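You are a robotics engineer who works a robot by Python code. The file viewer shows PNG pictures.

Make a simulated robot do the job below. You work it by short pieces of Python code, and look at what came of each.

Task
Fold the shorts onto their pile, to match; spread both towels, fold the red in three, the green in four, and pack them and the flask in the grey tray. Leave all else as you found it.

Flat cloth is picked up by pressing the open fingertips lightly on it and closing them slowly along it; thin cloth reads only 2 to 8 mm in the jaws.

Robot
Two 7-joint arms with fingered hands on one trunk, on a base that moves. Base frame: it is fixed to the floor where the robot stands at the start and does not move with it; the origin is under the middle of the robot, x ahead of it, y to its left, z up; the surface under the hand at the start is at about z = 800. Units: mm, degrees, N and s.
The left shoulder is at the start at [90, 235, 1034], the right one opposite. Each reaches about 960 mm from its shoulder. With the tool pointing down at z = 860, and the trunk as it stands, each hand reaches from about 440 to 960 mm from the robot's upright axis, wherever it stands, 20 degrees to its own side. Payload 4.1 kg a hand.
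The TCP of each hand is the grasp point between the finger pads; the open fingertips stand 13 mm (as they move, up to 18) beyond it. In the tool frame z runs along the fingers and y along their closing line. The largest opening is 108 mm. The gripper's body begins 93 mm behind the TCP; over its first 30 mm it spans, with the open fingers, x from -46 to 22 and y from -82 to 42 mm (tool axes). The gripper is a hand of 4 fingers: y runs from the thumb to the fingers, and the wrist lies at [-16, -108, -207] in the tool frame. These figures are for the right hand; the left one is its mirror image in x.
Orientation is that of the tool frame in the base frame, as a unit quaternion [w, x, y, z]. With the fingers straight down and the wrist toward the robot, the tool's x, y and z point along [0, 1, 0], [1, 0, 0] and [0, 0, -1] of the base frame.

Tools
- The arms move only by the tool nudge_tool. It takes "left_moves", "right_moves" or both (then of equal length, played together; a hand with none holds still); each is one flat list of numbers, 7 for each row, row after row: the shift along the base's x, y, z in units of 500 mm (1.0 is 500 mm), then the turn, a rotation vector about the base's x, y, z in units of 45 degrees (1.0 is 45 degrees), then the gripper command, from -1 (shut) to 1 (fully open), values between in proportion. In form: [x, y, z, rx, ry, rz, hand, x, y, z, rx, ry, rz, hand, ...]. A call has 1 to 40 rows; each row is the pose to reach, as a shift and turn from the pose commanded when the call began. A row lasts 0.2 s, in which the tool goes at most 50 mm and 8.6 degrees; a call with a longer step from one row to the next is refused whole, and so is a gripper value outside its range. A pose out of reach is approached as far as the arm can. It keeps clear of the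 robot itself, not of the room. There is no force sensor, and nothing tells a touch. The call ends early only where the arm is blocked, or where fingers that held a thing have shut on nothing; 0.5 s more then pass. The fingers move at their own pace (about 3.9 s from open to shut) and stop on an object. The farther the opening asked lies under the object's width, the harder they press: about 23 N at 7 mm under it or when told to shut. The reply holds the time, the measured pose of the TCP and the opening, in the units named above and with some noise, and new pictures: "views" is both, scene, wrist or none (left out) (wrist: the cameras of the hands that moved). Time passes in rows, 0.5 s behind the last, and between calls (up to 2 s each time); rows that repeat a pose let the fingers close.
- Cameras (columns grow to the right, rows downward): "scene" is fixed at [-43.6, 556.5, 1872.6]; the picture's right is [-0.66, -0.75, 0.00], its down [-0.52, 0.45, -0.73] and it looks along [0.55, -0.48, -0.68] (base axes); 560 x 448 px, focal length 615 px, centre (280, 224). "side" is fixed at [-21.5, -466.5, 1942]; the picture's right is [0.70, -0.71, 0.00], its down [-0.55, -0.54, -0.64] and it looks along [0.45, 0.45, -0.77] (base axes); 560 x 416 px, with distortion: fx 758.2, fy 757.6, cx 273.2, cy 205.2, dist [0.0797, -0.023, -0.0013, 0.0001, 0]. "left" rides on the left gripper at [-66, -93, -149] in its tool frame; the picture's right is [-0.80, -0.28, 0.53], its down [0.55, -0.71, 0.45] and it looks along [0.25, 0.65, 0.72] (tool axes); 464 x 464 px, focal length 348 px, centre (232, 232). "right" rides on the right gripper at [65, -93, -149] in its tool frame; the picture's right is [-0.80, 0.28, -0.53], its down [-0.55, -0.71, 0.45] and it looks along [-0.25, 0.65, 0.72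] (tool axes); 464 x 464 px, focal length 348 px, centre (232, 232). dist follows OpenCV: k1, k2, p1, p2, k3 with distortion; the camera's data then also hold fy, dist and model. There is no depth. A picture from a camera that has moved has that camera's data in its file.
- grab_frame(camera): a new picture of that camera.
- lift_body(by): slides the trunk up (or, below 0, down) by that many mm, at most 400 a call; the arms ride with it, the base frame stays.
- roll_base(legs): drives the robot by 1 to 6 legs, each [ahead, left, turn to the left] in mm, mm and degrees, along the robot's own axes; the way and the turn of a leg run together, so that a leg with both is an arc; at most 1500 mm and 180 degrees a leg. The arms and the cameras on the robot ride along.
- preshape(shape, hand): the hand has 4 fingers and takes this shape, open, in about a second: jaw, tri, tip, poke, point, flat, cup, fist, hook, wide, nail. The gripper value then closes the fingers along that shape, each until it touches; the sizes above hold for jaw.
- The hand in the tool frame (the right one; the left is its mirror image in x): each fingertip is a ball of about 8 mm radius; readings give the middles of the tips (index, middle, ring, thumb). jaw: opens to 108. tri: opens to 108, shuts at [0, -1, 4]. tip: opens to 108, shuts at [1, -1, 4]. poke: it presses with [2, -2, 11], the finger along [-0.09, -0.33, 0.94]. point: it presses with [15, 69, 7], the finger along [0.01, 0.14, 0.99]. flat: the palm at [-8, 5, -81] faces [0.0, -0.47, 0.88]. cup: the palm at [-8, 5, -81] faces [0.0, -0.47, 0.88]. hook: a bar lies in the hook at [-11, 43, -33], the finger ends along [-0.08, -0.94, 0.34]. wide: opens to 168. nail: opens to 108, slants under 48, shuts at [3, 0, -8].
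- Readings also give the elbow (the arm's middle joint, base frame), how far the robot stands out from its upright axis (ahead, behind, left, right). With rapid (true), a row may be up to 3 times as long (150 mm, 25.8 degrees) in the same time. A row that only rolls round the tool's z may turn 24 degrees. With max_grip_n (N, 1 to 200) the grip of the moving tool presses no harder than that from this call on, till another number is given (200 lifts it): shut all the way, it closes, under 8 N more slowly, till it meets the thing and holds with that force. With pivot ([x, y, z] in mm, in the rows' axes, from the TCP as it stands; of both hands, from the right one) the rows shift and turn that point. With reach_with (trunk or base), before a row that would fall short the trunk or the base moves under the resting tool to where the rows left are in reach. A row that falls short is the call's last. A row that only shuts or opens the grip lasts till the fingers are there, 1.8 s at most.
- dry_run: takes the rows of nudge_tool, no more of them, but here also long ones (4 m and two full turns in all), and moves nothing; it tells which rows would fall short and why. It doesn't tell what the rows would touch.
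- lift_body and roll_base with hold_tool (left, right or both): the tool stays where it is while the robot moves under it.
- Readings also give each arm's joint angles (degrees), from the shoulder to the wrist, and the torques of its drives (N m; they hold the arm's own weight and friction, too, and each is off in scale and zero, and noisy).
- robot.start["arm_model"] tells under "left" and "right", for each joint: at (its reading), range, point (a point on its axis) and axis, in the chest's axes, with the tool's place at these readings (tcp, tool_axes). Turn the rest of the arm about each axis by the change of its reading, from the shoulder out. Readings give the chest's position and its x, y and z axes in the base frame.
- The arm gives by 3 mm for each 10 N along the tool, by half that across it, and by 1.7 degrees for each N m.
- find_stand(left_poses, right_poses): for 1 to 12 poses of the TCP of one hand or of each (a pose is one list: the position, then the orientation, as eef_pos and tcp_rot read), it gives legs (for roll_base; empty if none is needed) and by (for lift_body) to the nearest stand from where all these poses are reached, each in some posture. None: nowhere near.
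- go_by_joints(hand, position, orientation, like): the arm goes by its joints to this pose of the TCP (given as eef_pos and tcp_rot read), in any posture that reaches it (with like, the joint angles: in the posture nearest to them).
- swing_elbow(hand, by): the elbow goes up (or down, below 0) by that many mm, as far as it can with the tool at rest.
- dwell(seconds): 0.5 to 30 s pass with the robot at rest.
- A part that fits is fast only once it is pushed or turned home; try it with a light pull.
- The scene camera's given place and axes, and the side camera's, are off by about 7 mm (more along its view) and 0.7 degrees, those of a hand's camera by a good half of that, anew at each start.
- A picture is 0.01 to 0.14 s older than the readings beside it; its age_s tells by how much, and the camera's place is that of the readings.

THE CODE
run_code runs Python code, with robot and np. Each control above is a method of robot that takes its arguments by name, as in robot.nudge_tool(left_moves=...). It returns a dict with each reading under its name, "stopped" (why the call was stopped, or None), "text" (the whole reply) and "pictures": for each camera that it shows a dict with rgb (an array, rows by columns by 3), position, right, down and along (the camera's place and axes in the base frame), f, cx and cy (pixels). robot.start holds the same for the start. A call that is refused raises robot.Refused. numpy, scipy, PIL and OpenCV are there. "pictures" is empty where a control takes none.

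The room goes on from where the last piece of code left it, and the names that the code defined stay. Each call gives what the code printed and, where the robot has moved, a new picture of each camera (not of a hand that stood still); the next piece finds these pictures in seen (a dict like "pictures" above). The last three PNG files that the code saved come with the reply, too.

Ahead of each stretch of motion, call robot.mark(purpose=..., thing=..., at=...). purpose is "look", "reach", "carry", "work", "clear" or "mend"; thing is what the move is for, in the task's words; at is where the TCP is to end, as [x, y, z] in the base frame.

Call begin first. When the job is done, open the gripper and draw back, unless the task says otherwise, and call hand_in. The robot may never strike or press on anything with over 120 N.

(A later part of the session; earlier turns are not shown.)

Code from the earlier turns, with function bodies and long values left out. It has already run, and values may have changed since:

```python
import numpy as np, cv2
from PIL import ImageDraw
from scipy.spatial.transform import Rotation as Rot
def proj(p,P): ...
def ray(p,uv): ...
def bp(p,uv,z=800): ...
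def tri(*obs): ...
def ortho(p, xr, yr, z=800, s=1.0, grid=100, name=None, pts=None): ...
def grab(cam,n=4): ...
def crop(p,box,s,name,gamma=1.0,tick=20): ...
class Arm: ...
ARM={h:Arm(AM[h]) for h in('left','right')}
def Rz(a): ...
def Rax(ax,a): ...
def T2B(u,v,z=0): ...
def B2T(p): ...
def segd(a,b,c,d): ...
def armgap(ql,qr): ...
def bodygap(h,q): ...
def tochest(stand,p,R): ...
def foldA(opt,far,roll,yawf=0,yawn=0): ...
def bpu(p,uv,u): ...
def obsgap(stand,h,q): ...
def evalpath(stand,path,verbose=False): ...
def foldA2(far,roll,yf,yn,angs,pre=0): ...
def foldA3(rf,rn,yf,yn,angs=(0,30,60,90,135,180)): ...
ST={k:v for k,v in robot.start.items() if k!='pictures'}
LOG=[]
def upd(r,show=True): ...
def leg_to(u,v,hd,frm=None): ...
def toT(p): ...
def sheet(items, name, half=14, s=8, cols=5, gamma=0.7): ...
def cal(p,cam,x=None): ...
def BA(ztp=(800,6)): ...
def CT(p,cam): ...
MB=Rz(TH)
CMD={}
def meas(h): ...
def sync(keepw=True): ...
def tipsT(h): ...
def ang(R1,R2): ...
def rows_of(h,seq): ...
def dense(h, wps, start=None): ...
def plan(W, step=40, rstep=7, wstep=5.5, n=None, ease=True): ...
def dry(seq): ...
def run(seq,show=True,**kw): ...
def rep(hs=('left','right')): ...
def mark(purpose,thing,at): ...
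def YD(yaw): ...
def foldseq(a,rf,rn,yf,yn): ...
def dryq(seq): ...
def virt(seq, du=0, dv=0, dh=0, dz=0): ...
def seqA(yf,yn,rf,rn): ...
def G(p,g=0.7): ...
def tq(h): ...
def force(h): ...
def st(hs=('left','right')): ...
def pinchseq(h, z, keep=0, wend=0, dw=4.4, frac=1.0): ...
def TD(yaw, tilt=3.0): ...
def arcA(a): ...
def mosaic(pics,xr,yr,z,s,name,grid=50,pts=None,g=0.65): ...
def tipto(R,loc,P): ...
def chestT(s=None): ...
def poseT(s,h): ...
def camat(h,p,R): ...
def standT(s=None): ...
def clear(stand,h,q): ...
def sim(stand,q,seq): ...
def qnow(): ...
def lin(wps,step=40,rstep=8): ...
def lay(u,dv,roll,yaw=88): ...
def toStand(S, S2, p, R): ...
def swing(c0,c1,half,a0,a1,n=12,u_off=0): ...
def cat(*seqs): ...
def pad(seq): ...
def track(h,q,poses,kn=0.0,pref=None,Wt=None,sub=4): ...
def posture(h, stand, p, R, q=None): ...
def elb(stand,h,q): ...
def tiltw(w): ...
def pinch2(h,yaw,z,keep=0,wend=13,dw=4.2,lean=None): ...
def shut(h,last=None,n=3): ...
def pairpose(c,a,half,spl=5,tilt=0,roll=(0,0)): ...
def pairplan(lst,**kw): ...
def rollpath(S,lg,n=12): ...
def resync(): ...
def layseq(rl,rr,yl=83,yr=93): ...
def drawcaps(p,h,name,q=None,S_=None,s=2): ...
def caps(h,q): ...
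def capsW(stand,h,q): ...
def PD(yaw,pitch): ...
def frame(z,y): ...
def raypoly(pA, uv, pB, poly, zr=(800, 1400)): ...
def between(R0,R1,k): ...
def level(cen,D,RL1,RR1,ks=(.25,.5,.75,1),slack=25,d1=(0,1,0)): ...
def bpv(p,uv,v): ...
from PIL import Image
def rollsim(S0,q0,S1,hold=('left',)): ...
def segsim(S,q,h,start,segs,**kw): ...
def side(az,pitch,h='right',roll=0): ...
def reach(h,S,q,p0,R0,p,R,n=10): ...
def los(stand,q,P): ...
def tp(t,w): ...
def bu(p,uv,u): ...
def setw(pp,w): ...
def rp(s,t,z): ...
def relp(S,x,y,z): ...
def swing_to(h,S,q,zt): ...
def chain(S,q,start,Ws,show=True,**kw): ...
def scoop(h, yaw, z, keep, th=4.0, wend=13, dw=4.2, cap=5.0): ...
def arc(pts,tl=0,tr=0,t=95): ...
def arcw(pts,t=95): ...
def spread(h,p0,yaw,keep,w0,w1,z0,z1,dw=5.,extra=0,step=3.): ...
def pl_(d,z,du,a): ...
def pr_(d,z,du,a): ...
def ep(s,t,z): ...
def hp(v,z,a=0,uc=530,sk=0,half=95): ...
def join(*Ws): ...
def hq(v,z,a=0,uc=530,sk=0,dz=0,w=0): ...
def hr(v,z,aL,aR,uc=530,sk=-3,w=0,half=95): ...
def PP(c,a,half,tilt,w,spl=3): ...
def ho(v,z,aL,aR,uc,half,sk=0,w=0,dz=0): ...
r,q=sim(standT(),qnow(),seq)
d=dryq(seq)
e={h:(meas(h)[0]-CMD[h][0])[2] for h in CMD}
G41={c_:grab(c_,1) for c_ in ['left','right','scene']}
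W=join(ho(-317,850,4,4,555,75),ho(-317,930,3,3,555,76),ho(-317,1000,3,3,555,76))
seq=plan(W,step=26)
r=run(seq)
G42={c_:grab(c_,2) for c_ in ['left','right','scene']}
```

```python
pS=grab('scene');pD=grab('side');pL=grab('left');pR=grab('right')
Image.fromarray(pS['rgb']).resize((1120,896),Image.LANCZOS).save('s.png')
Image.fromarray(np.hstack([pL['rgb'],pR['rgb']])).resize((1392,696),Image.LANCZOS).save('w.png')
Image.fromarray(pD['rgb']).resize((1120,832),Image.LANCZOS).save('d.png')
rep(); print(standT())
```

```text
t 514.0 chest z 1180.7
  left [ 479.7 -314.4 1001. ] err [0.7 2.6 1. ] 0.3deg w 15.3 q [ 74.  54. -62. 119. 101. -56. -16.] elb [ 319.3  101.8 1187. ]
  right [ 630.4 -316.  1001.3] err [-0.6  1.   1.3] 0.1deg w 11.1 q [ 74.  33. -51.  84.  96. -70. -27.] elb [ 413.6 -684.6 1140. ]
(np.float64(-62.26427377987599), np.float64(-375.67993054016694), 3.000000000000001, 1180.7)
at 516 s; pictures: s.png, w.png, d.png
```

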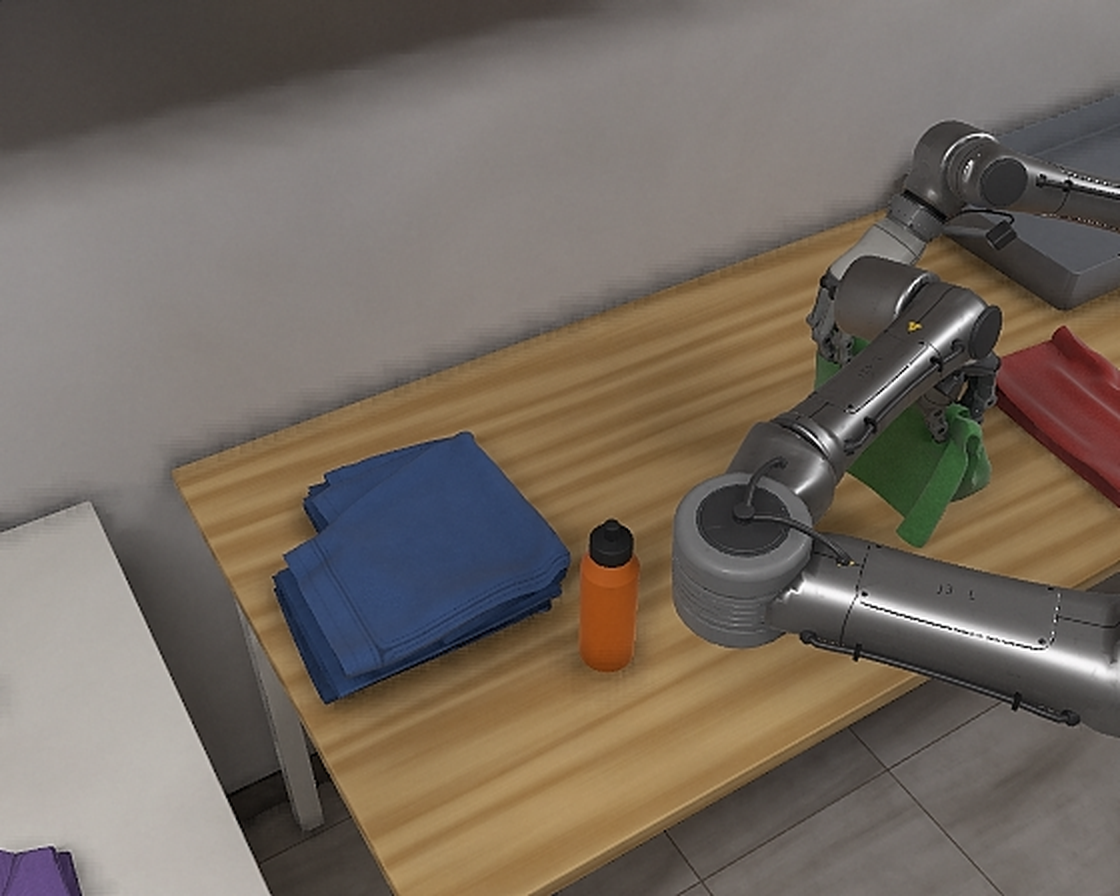

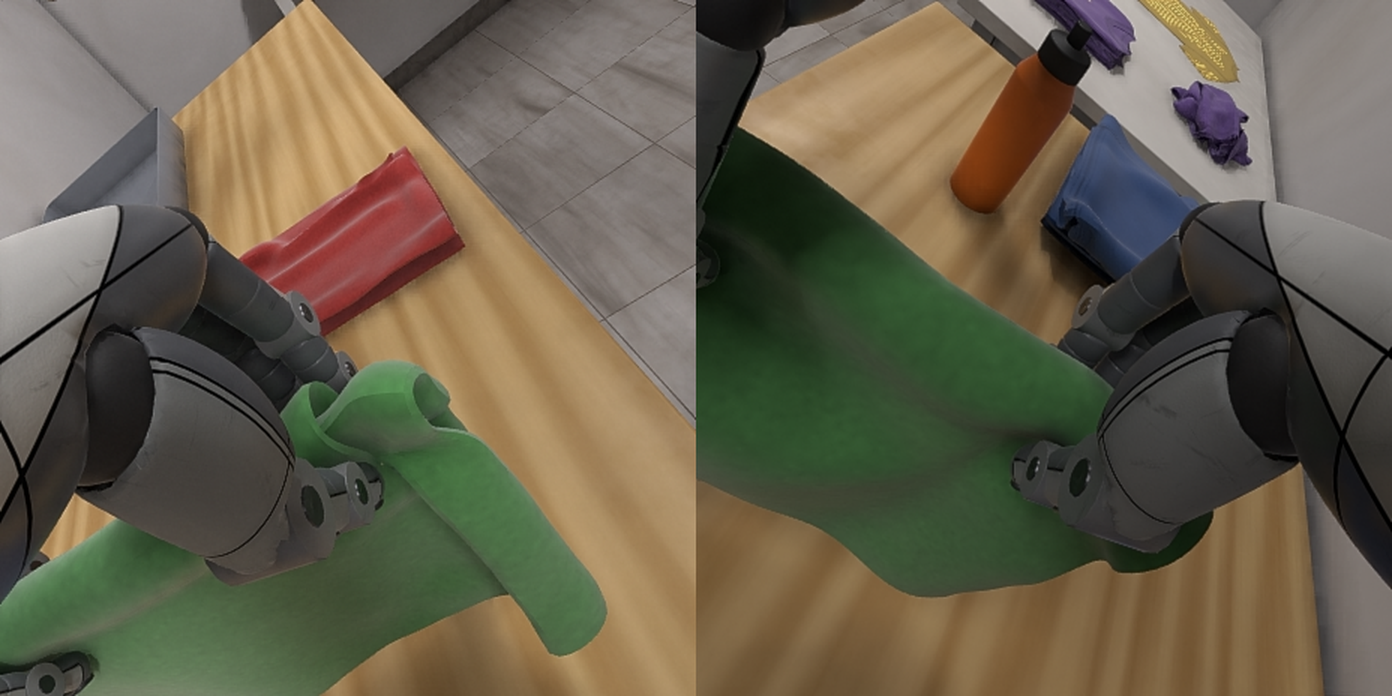

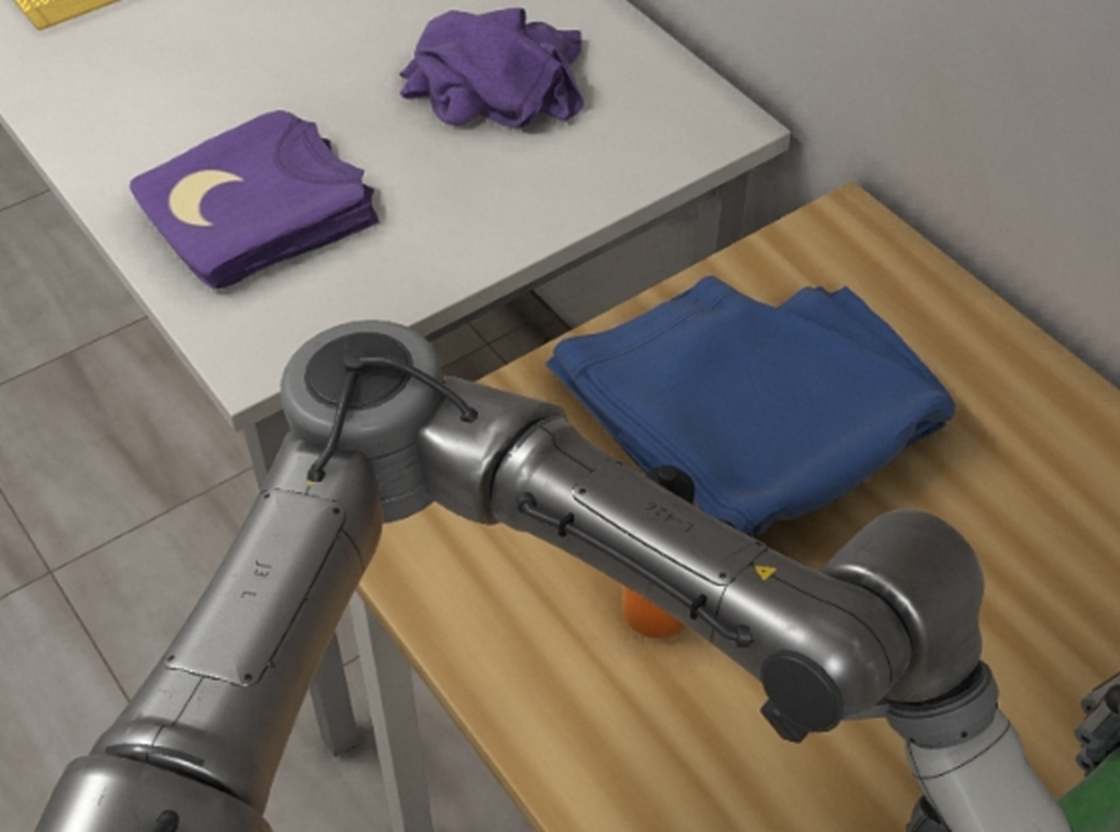

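```python
S=standT(); q0=qnow()
print(q0)
for a in (25,35,45):
    Ws=[join(ho(-325,950,0,6,555,76),ho(-372,926,-10,14,555,76),ho(-425,878,-a*.7,a*.7,555,76),ho(-478,836,-a,a,555,76))]
    print(a); chain(S,q0,CMD,Ws,step=22)
crop(pS,(390,150,520,290),7,'a.png',0.7)
crop(pL,(150,200,464,464),3.2,'b.png',0.7)
crop(pR,(0,60,380,420),2.6,'c.png',0.6)
```

```text
{'left': array([ 1.3,  0.9, -1.1,  2.1,  1.8, -1. , -0.3]), 'right': array([ 1.3,  0.6, -0.9,  1.5,  1.7, -1.2, -0.5])}
25
     13 {'err': 0, 'table': 75, 'arms': 65, 'body': 289, 'flask': 163, 'ext': 648} [([80, 15, -83, 91, 80, -69, -1], [395, -144, 1129]), ([47, 39, -35, 74, 112, -67, -68], [327, -783, 1008])]
35
     13 {'err': 0, 'table': 65, 'arms': 65, 'body': 278, 'flask': 167, 'ext': 663} [([84, 9, -85, 85, 83, -76, -1], [393, -188, 1142]), ([44, 37, -29, 68, 119, -70, -76], [319, -774, 988])]
45
     13 {'err': 0, 'table': 52, 'arms': 65, 'body': 255, 'flask': 170, 'ext': 680} [([87, 3, -88, 76, 86, -83, -2], [385, -234, 1148]), ([42, 33, -23, 60, 125, -75, -84], [316, -758, 972])]
at 516 s; pictures: a.png, b.png, c.png
```

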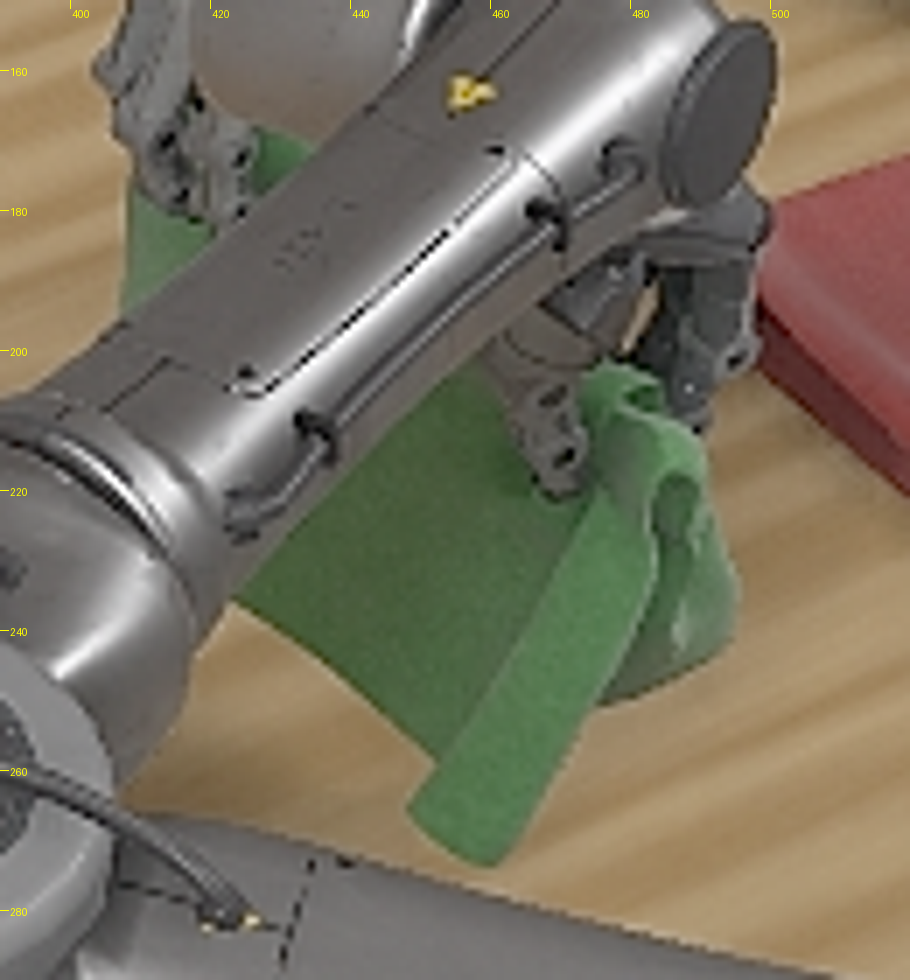

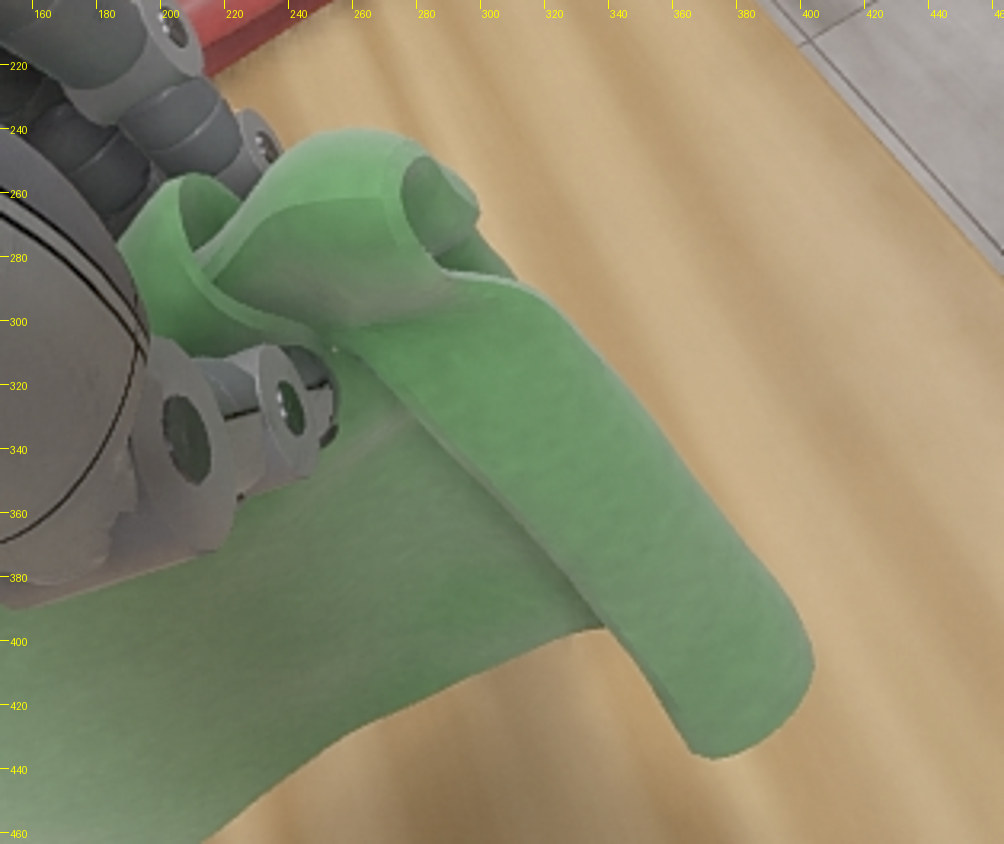

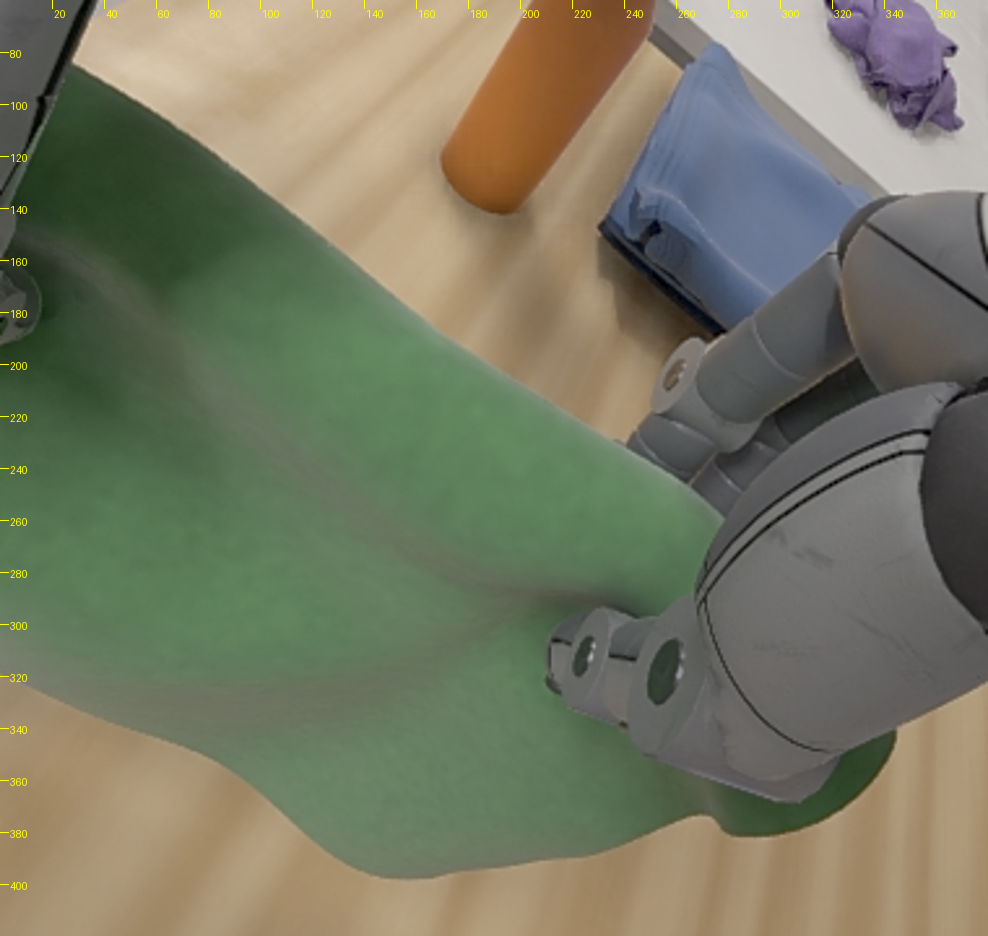

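```python
mark('work','green towel (fold in four)',[555,-478,836])
s=plan(join(ho(-326,950,0,6,555,76),ho(-385,920,-12,16,555,76)),step=20)
run(s)
pS=grab('scene');pL=grab('left');pR=grab('right')
crop(pS,(390,130,560,290),6,'a.png',0.7)
Image.fromarray(np.hstack([G(pL,.7)['rgb'],G(pR,.7)['rgb']])).resize((1392,696),Image.LANCZOS).save('w.png')
```

```text
t 518.1 chest z 1180.8
  left [ 479.3 -383.8  919.8] err [ 0.3  1.2 -0.2] 0.4deg w 14.7 q [ 79.  38. -74. 112.  86. -62.  -4.] elb [ 373.8    3.7 1168. ]
  right [ 630.1 -385.   920.5] err [-0.9  0.   0.5] 0.3deg w 10.7 q [ 59.  39. -45.  87. 101. -62. -43.] elb [ 369.9 -755.1 1064. ]
at 519 s; pictures: scene, right, left, side, a.png, w.png
```

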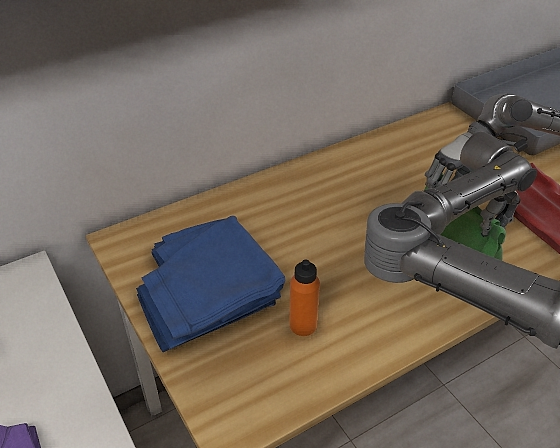

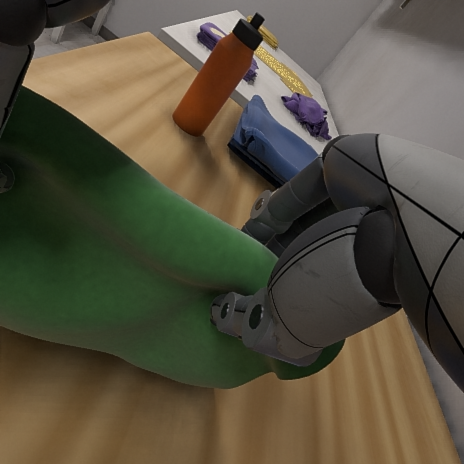

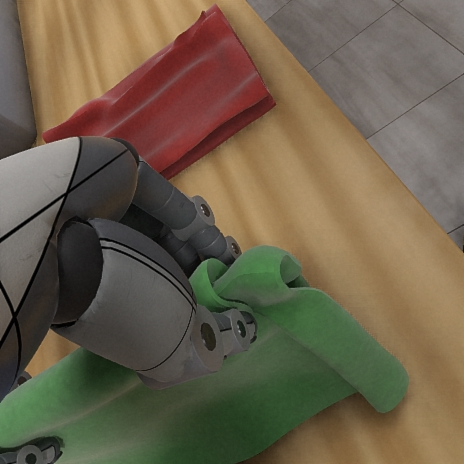

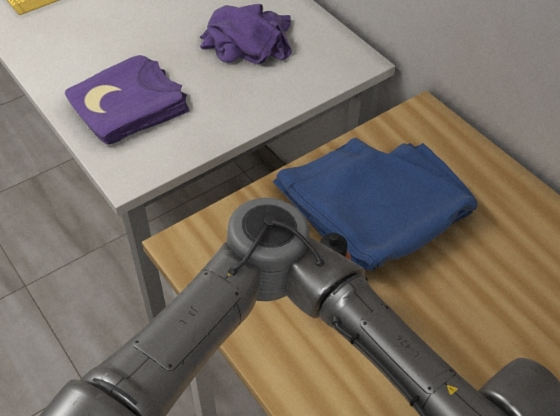

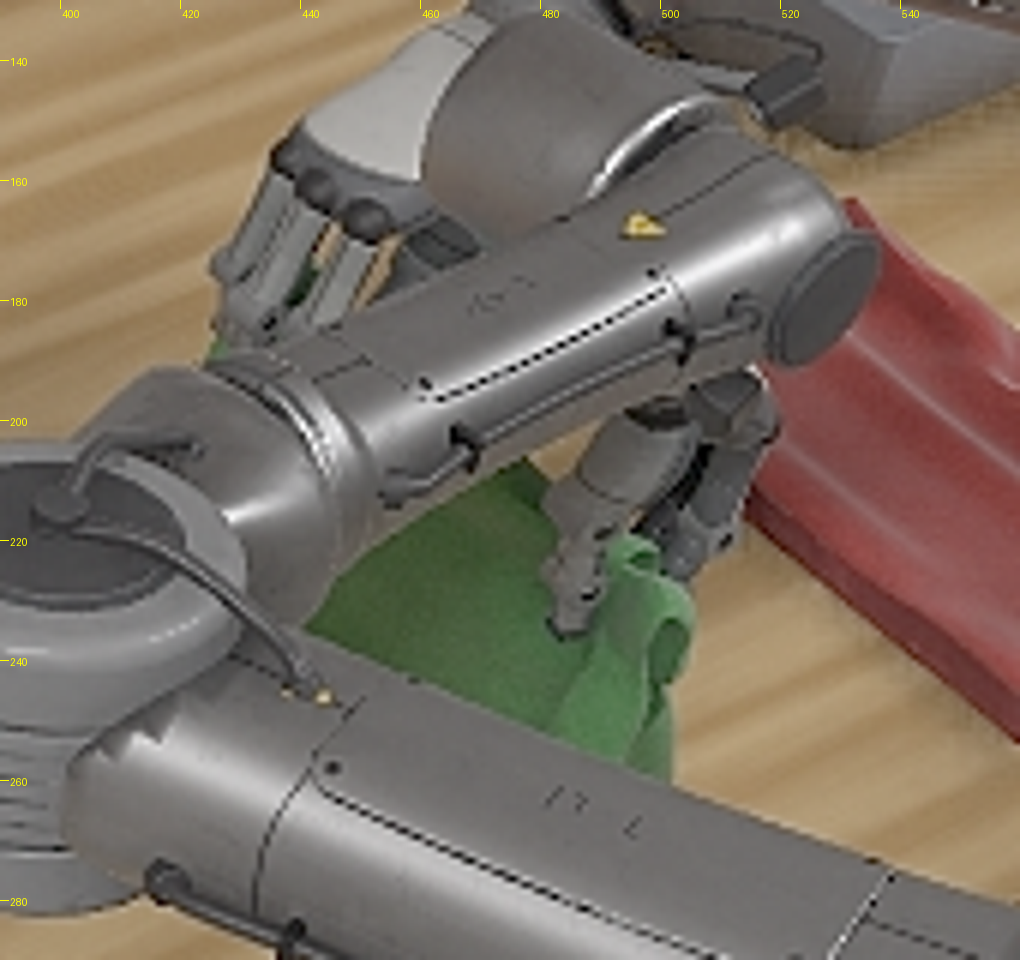

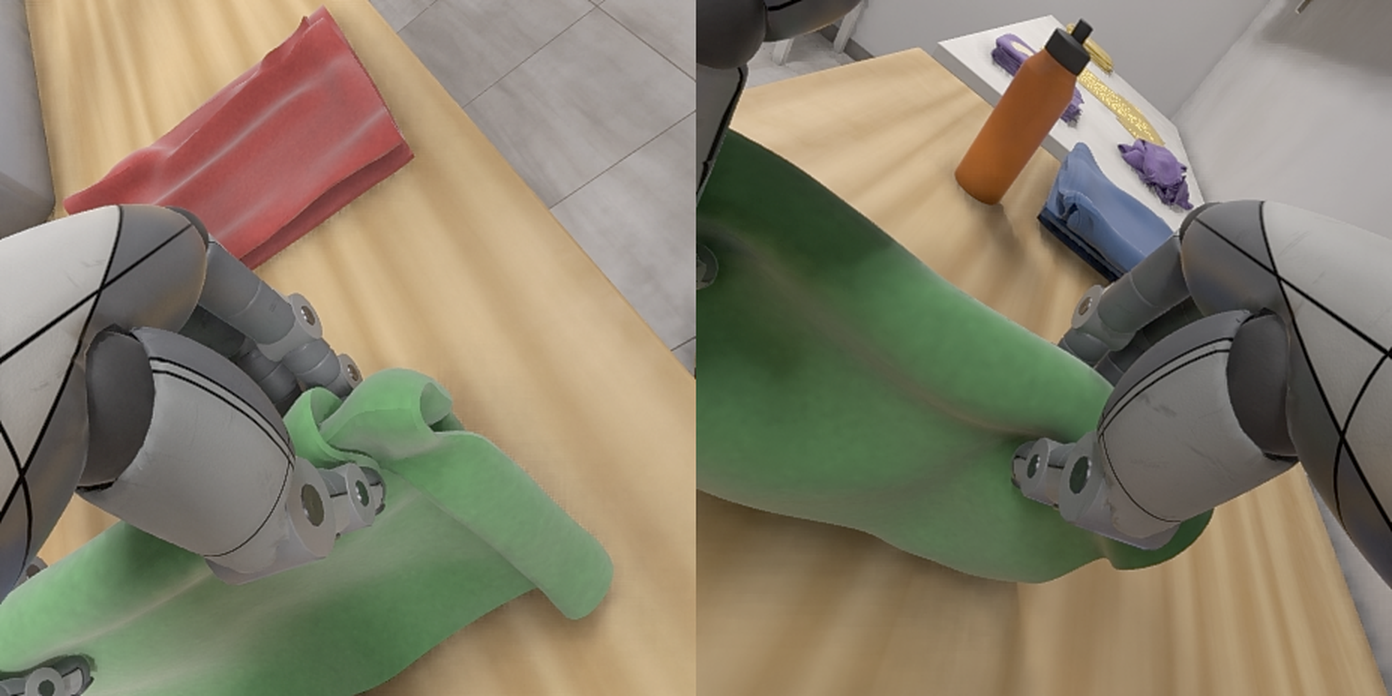

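```python
s=plan(join(ho(-432,878,-26,27,555,76),ho(-480,836,-38,38,555,76)),step=20)
run(s)
pS=grab('scene');pL=grab('left');pR=grab('right')
crop(pS,(390,130,560,290),6,'a.png',0.7)
Image.fromarray(np.hstack([G(pL,.7)['rgb'],G(pR,.7)['rgb']])).resize((1392,696),Image.LANCZOS).save('w.png')
mosaic([('scene',pS),('left',pL)],(380,760),(-600,-260),808,2,'m.png')
```

```text
t 520.7 chest z 1177.7
  left [ 479.6 -478.9  836.1] err [0.6 1.1 0.1] 0.3deg w 11.8 q [ 87.   8. -88.  84.  86. -76.  -0.] elb [ 394.8 -199.7 1154. ]
  right [ 630.5 -479.6  836.9] err [-0.5  0.4  0.9] 0.1deg w 10.5 q [ 43.  37. -28.  69. 121. -70. -77.] elb [ 313.3 -780.   981. ]
at 521 s; pictures: scene, right, left, side, a.png, w.png, m.png
```

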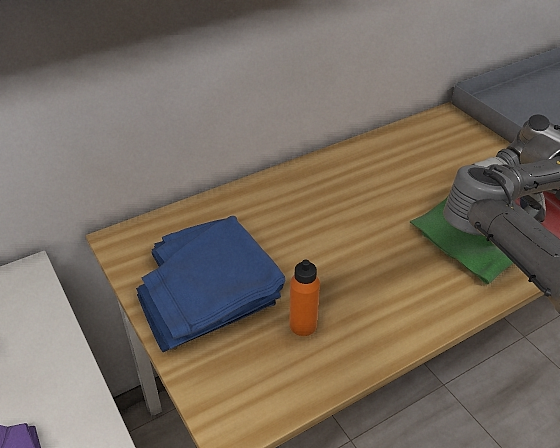

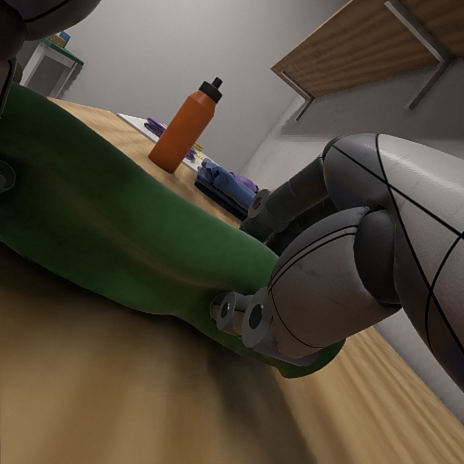

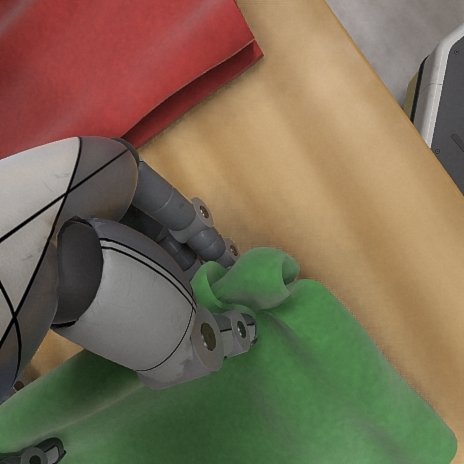

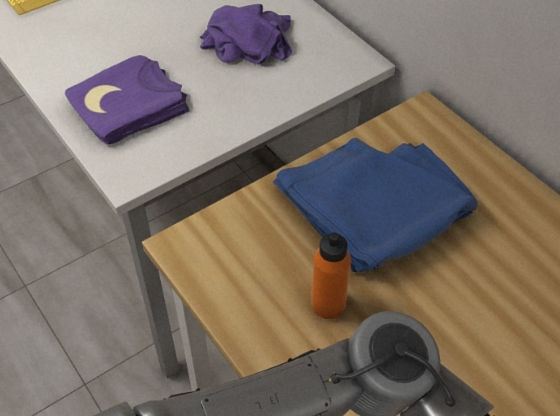

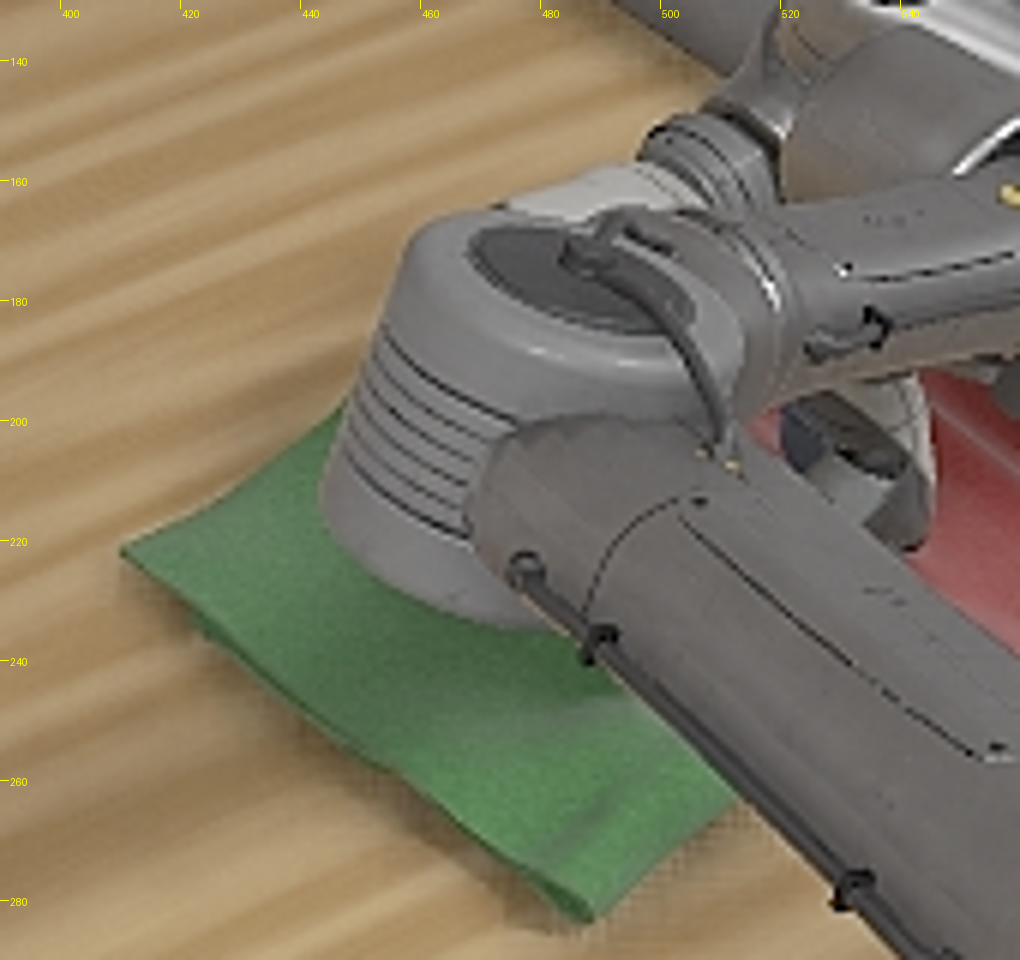

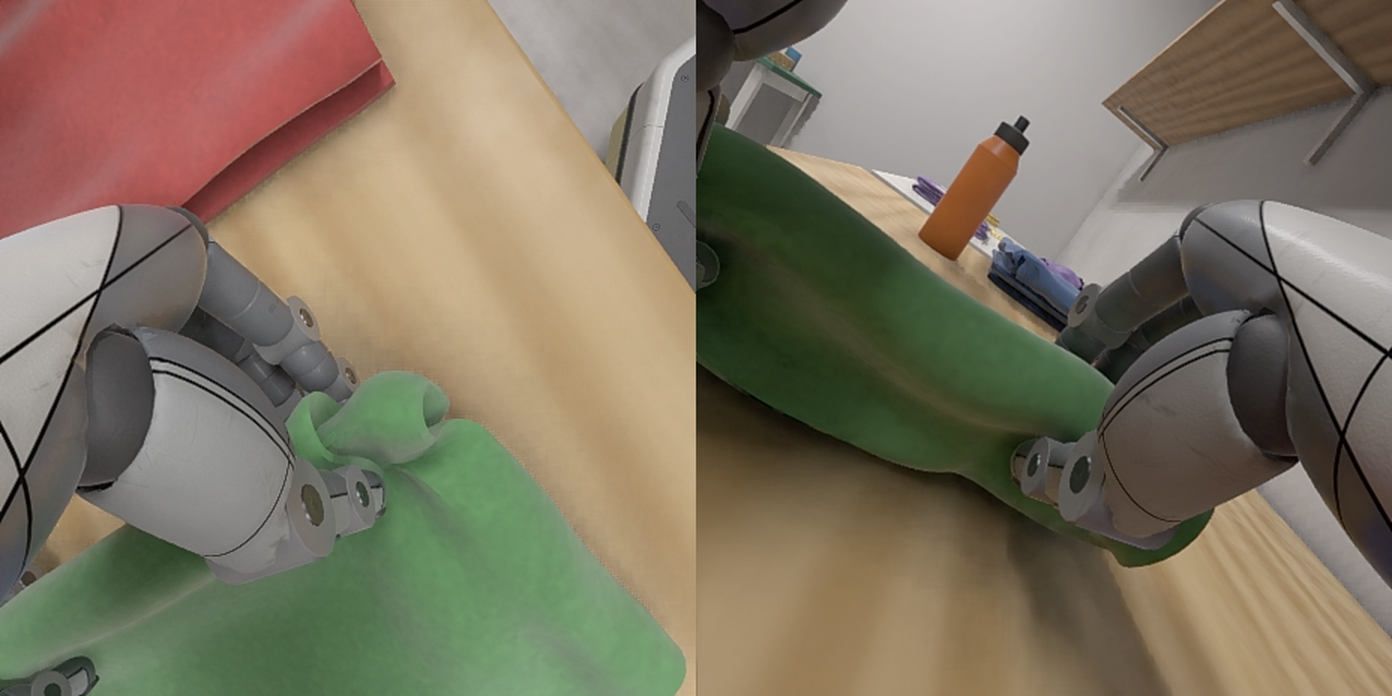

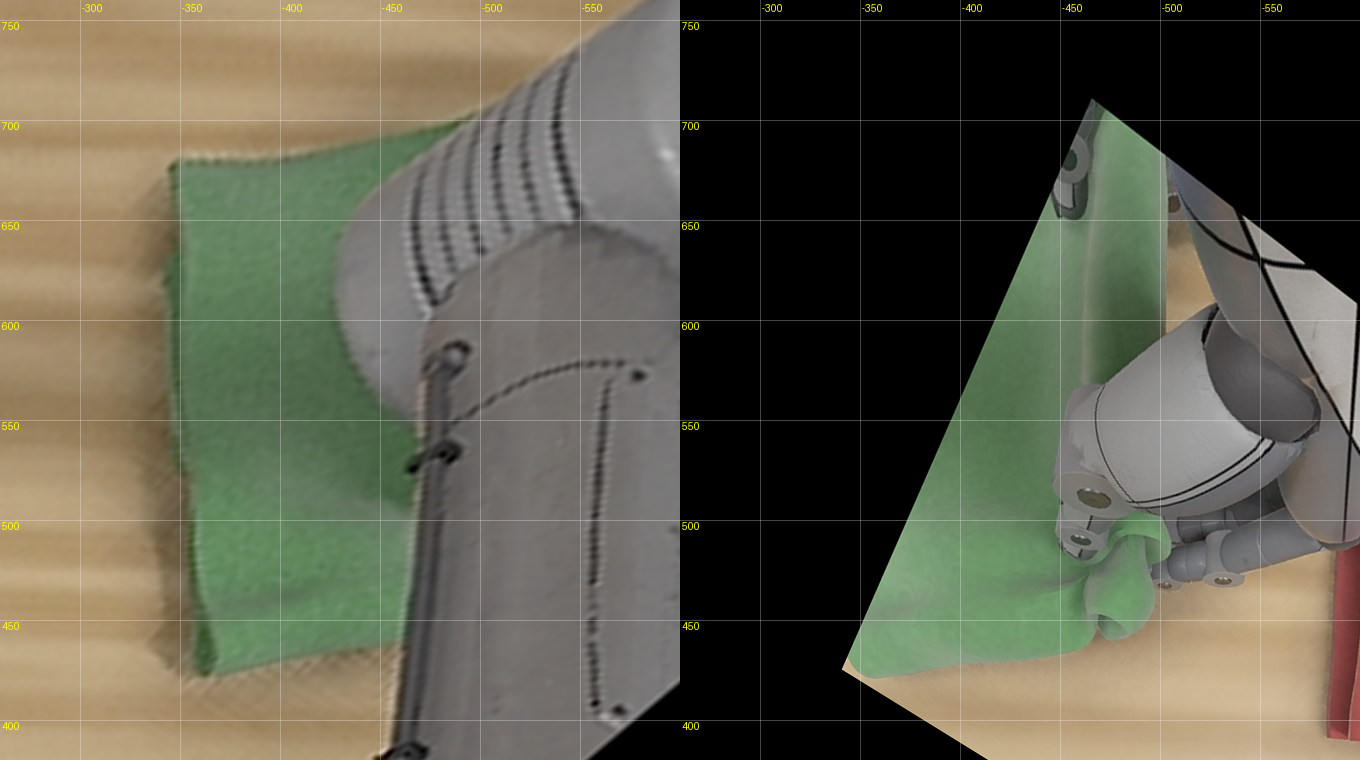

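```python
print(ST['text'][:2500])
def poseB(p,R):
    q=Rot.from_matrix(MB@R).as_quat(); return [float(x) for x in MB@np.asarray(p,float)]+[float(x) for x in np.roll(q,1)]
def fs(Ws):
    W=join(*Ws)
    r=robot.find_stand(**{h+'_poses':[poseB(p,R) for p,R,_ in W[h]] for h in W})
    return r
r=fs([ho(-1072,1040,3,3,875,76),ho(-1140,925,-12,16,875,76),ho(-1235,840,-30,30,875,76)])
print(r['text'][:600]); print({k:v for k,v in r.items() if k not in('text','pictures')})
```

```text
t: 520.7
left_eef_pos: [391.1, -553.5, 836.1]
left_tcp_rot: [-0.324, 0.942, -0.081, 0.025]
left_grip_width: 11.8
left_shape: jaw
left_fingertips: [[-8.3, 13.5, 4.1], [11.3, 14.8, 3.7], [27.1, 11.7, 1.4], [-1.5, -11.1, 1.8]]
left_joint angles: [87.1, 8.1, -87.5, 83.8, 86.0, -76.3, -0.1]
left_joint torques: [19.83, 3.39, 8.54, -0.01, -0.52, -0.04, 0.0]
left_elbow: [355.0, -264.0, 1154.0]
right_eef_pos: [539.7, -579.9, 836.9]
right_tcp_rot: [0.027, 0.081, 0.942, 0.324]
right_grip_width: 10.5
right_shape: jaw
right_fingertips: [[10.0, 16.0, 4.9], [-9.3, 15.0, 4.3], [-27.3, 10.2, 1.4], [1.7, -5.8, 0.3]]
right_joint angles: [42.8, 37.4, -27.8, 69.3, 121.2, -69.9, -77.2]
right_joint torques: [25.11, 9.43, 7.67, 6.52, 0.5, 0.61, 0.16]
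right_elbow: [176.0, -822.0, 981.0]
left joints allow a turn about the tool's z of: [50.0, -110.0]
right joints allow a turn about the tool's z of: [40.0, -110.0]
trunk travel left (down, up): [-687.0, 253.0]
robot x, y, heading: [-125.3, -359.6, -6.8]
stands out: [740.0, 290.0, 310.0, 510.0]
chest position: [-118.9, -361.4, 1177.7]
chest axes: [[0.9929, -0.1188, -0.0048], [0.1188, 0.9929, 0.0016], [0.0045, -0.0021, 1.0]]
legs: [[375.0, -675.0, 0.0], [0.0, 0.0, -15.0]]
by: -100.0
{'stopped': None, 'legs': [[375.0, -675.0, 0.0], [0.0, 0.0, -15.0]], 'by': -100.0}
at 521 s; pictures: scene, side
```

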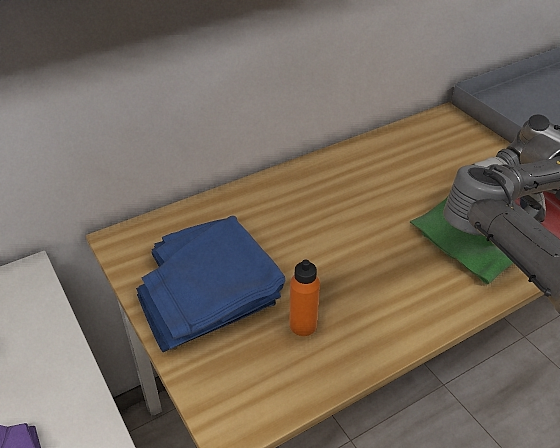

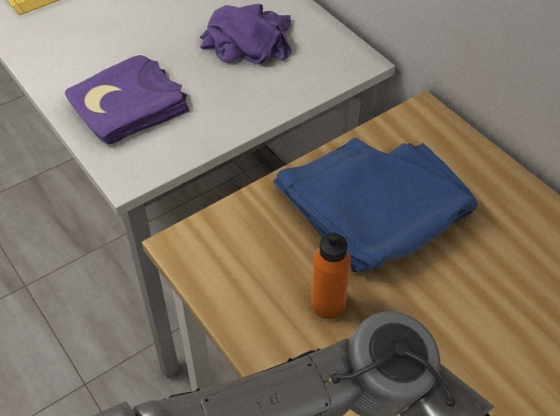

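```python
def hl(v,z,aL,aR,uc,half,lean=0,sk=0,w=0,dz=0,leanL=None):
    W=ho(v,z,aL,aR,uc,half,sk,w,dz)
    out={}
    for h in W:
        lam=lean if (h=='right' or leanL is None) else leanL
        out[h]=[(W[h][0][0],Rax([0,1,0],-lam)@W[h][0][1],w)]
    return out
print(hl(0,900,0,0,800,76,15)['left'][0][1][:,2])
print('shoulder',ARM['left'].fk(q0['left'])[2][1], np.degrees(ARM['left'].rng).round(),np.degrees(ARM['right'].rng).round())
def wr(h,p,R): return p+R@np.array([-16 if h=='right' else 16,-108,-207.])
def extmax(S,Ws):
    e=0
    for W in Ws:
        for h in W:
            sh=Rz(S[2])@(ARM[h].fk(q0[h])[2][1]+[4,0,0])+[S[0],S[1],S[3]]
            e=max(e,np.linalg.norm(wr(h,*W[h][0][:2])-sh))
    return e
from scipy.optimize import minimize
for name,mk in {'-v':lambda l:[hl(-1072,1000,3,3,872,76,l),hl(-1140,925,-8,14,872,76,l),hl(-1235,840,-25,28,872,76,l)],
                '+v':lambda l:[hl(-1310,1000,12,0,872,76,l),hl(-1245,925,18,-10,872,76,l),hl(-1150,840,30,-28,872,76,l)]}.items():
  for ub in (110,140,170):
    for lam in (0,8,15):
        best=None
        for vb in range(-1200,-900,20):
            if np.hypot(375-ub,-1495-vb)<410: continue
            for hd in range(-10,35,2):
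                for cz in (1150,1200,1250):
                    e=extmax((ub,vb,hd,cz),mk(lam))
                    if best is None or e<best[0]: best=(round(e),vb,hd,cz)
        print(name,ub,lam,best)
```

```text
[ 0.3  0.  -1. ]
shoulder [ 86.9 234.7  15.7] [[ -66.  170.]
 [ -23.  147.]
 [-147.  147.]
 [   2.  144.]
 [-164.  164.]
 [-115.  115.]
 [-172.  172.]] [[ -66.  170.]
 [ -23.  147.]
 [-147.  147.]
 [   2.  144.]
 [-164.  164.]
 [-115.  115.]
 [-172.  172.]]
-v 110 0 (738, -1180, 14, 1150)
-v 110 8 (717, -1180, 16, 1150)
-v 110 15 (697, -1180, 16, 1150)
-v 140 0 (720, -1140, 12, 1150)
-v 140 8 (699, -1140, 12, 1150)
-v 140 15 (678, -1140, 14, 1150)
-v 170 0 (698, -1120, 10, 1150)
-v 170 8 (676, -1120, 12, 1150)
-v 170 15 (658, -1120, 12, 1150)
+v 110 0 (733, -1160, 18, 1150)
+v 110 8 (706, -1180, 18, 1150)
+v 110 15 (682, -1160, 16, 1150)
+v 140 0 (705, -1140, 16, 1150)
+v 140 8 (681, -1120, 14, 1150)
+v 140 15 (656, -1140, 14, 1150)
+v 170 0 (679, -1120, 14, 1150)
+v 170 8 (654, -1120, 14, 1150)
+v 170 15 (630, -1120, 12, 1150)
at 521 s; pictures: none, as the robot has not moved
```

```python
prev=None
for i,l in enumerate(LOG):
    if 'robot x, y, heading' not in l: continue
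    if prev is not None:
        a=np.array(prev['robot x, y, heading']);b=np.array(l['robot x, y, heading'])
        if np.abs(a-b).max()>3: print(i,np.round(standT(prev)),'->',np.round(standT(l)),'dt %.1f'%(l['t']-prev['t']),l.get('stopped'),l.get('stands out'), l['text'].split('\n')[0][:80])
    prev=l
names=[k for k,v in globals().items() if isinstance(v,dict) and 'rgb' in v and v['rgb'].shape[1]==560]
print(names)
```

```text
1 [  -2.    1.   10. 1182.] -> [  -2. -302.  -40. 1182.] dt 3.1 None [700.0, 290.0, 610.0, 630.0] t: 5.5
2 [  -2. -302.  -40. 1182.] -> [  90. -375.  -40. 1182.] dt 1.8 None [700.0, 290.0, 610.0, 630.0] t: 7.3
3 [  90. -375.  -40. 1182.] -> [ 110. -332.  -40. 1182.] dt 1.6 None [700.0, 290.0, 610.0, 630.0] t: 8.9
24 [ 110. -332.  -40. 1181.] -> [   9. -601.    0. 1181.] dt 2.5 None [710.0, 290.0, 480.0, 530.0] t: 69.6
29 [   9. -602.    0. 1180.] -> [ 114.   57.   24. 1180.] dt 6.1 None [850.0, 290.0, 310.0, 420.0] t: 89.6
36 [ 114.   57.   24. 1181.] -> [ -97. -643.   -1. 1181.] dt 4.5 None [680.0, 290.0, 630.0, 620.0] t: 112.9
54 [ -96. -643.   -1. 1182.] -> [ -91. -416.    1. 1182.] dt 3.7 None [740.0, 290.0, 650.0, 570.0] t: 176.6
63 [ -91. -416.    1. 1181.] -> [  -84. -1020.     1.  1181.] dt 4.1 None [770.0, 290.0, 320.0, 640.0] t: 209.6
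73 [  -84. -1020.     1.  1181.] -> [ -97. -705.    4. 1182.] dt 17.1 None [760.0, 290.0, 300.0, 690.0] t: 264.1
81 [ -97. -705.    4. 1182.] -> [-108. -217.   -3. 1181.] dt 13.7 None [760.0, 290.0, 620.0, 620.0] t: 319.8
96 [-108. -217.   -3. 1180.] -> [ -31. -722.    5. 1180.] dt 3.4 None [710.0, 290.0, 570.0, 530.0] t: 385.2
118 [ -31. -722.    5. 1180.] -> [ -62. -376.    3. 1180.] dt 2.4 None [710.0, 290.0, 480.0, 500.0] t: 474.4
['sd', 'sc', 'scT', 'scn', 'S4', 'S5', 'S6', 'S7', 'SC', 'D7', 'pS', 'pD']
at 521 s; pictures: none, as the robot has not moved
```

```python
ims=[globals()[k]['rgb'] for k in ['sd','sc','scn','S4','S5','S6','S7','D7']]+[robot.start['pictures'][c]['rgb'] for c in ('scene','side')]
W_=Image.new('RGB',(560*4,448*3))
for i,a in enumerate(ims): W_.paste(Image.fromarray(a),(560*(i%4),448*(i//4)))
W_.resize((1680,1008)).save('a.png')
names=[k for k,v in globals().items() if isinstance(v,dict) and 'rgb' in v and v['rgb'].shape[1]==464]
print(names)
n=len(names); W_=Image.new('RGB',(232*8,232*((n+7)//8)))
for i,k in enumerate(names):
    im=Image.fromarray(globals()[k]['rgb']).resize((232,232)); ImageDraw.Draw(im).text((3,3),k,fill=(255,255,0)); W_.paste(im,(232*(i%8),232*(i//8)))
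W_.save('b.png')
```

```text
['lf', 'rt', 'B2', 'pa', 'B3', 'c1', 'c2', 'cr', 'R4', 'R5', 'R6', 'R7', 'L7', 'pL', 'pR']
at 521 s; pictures: a.png, b.png
```

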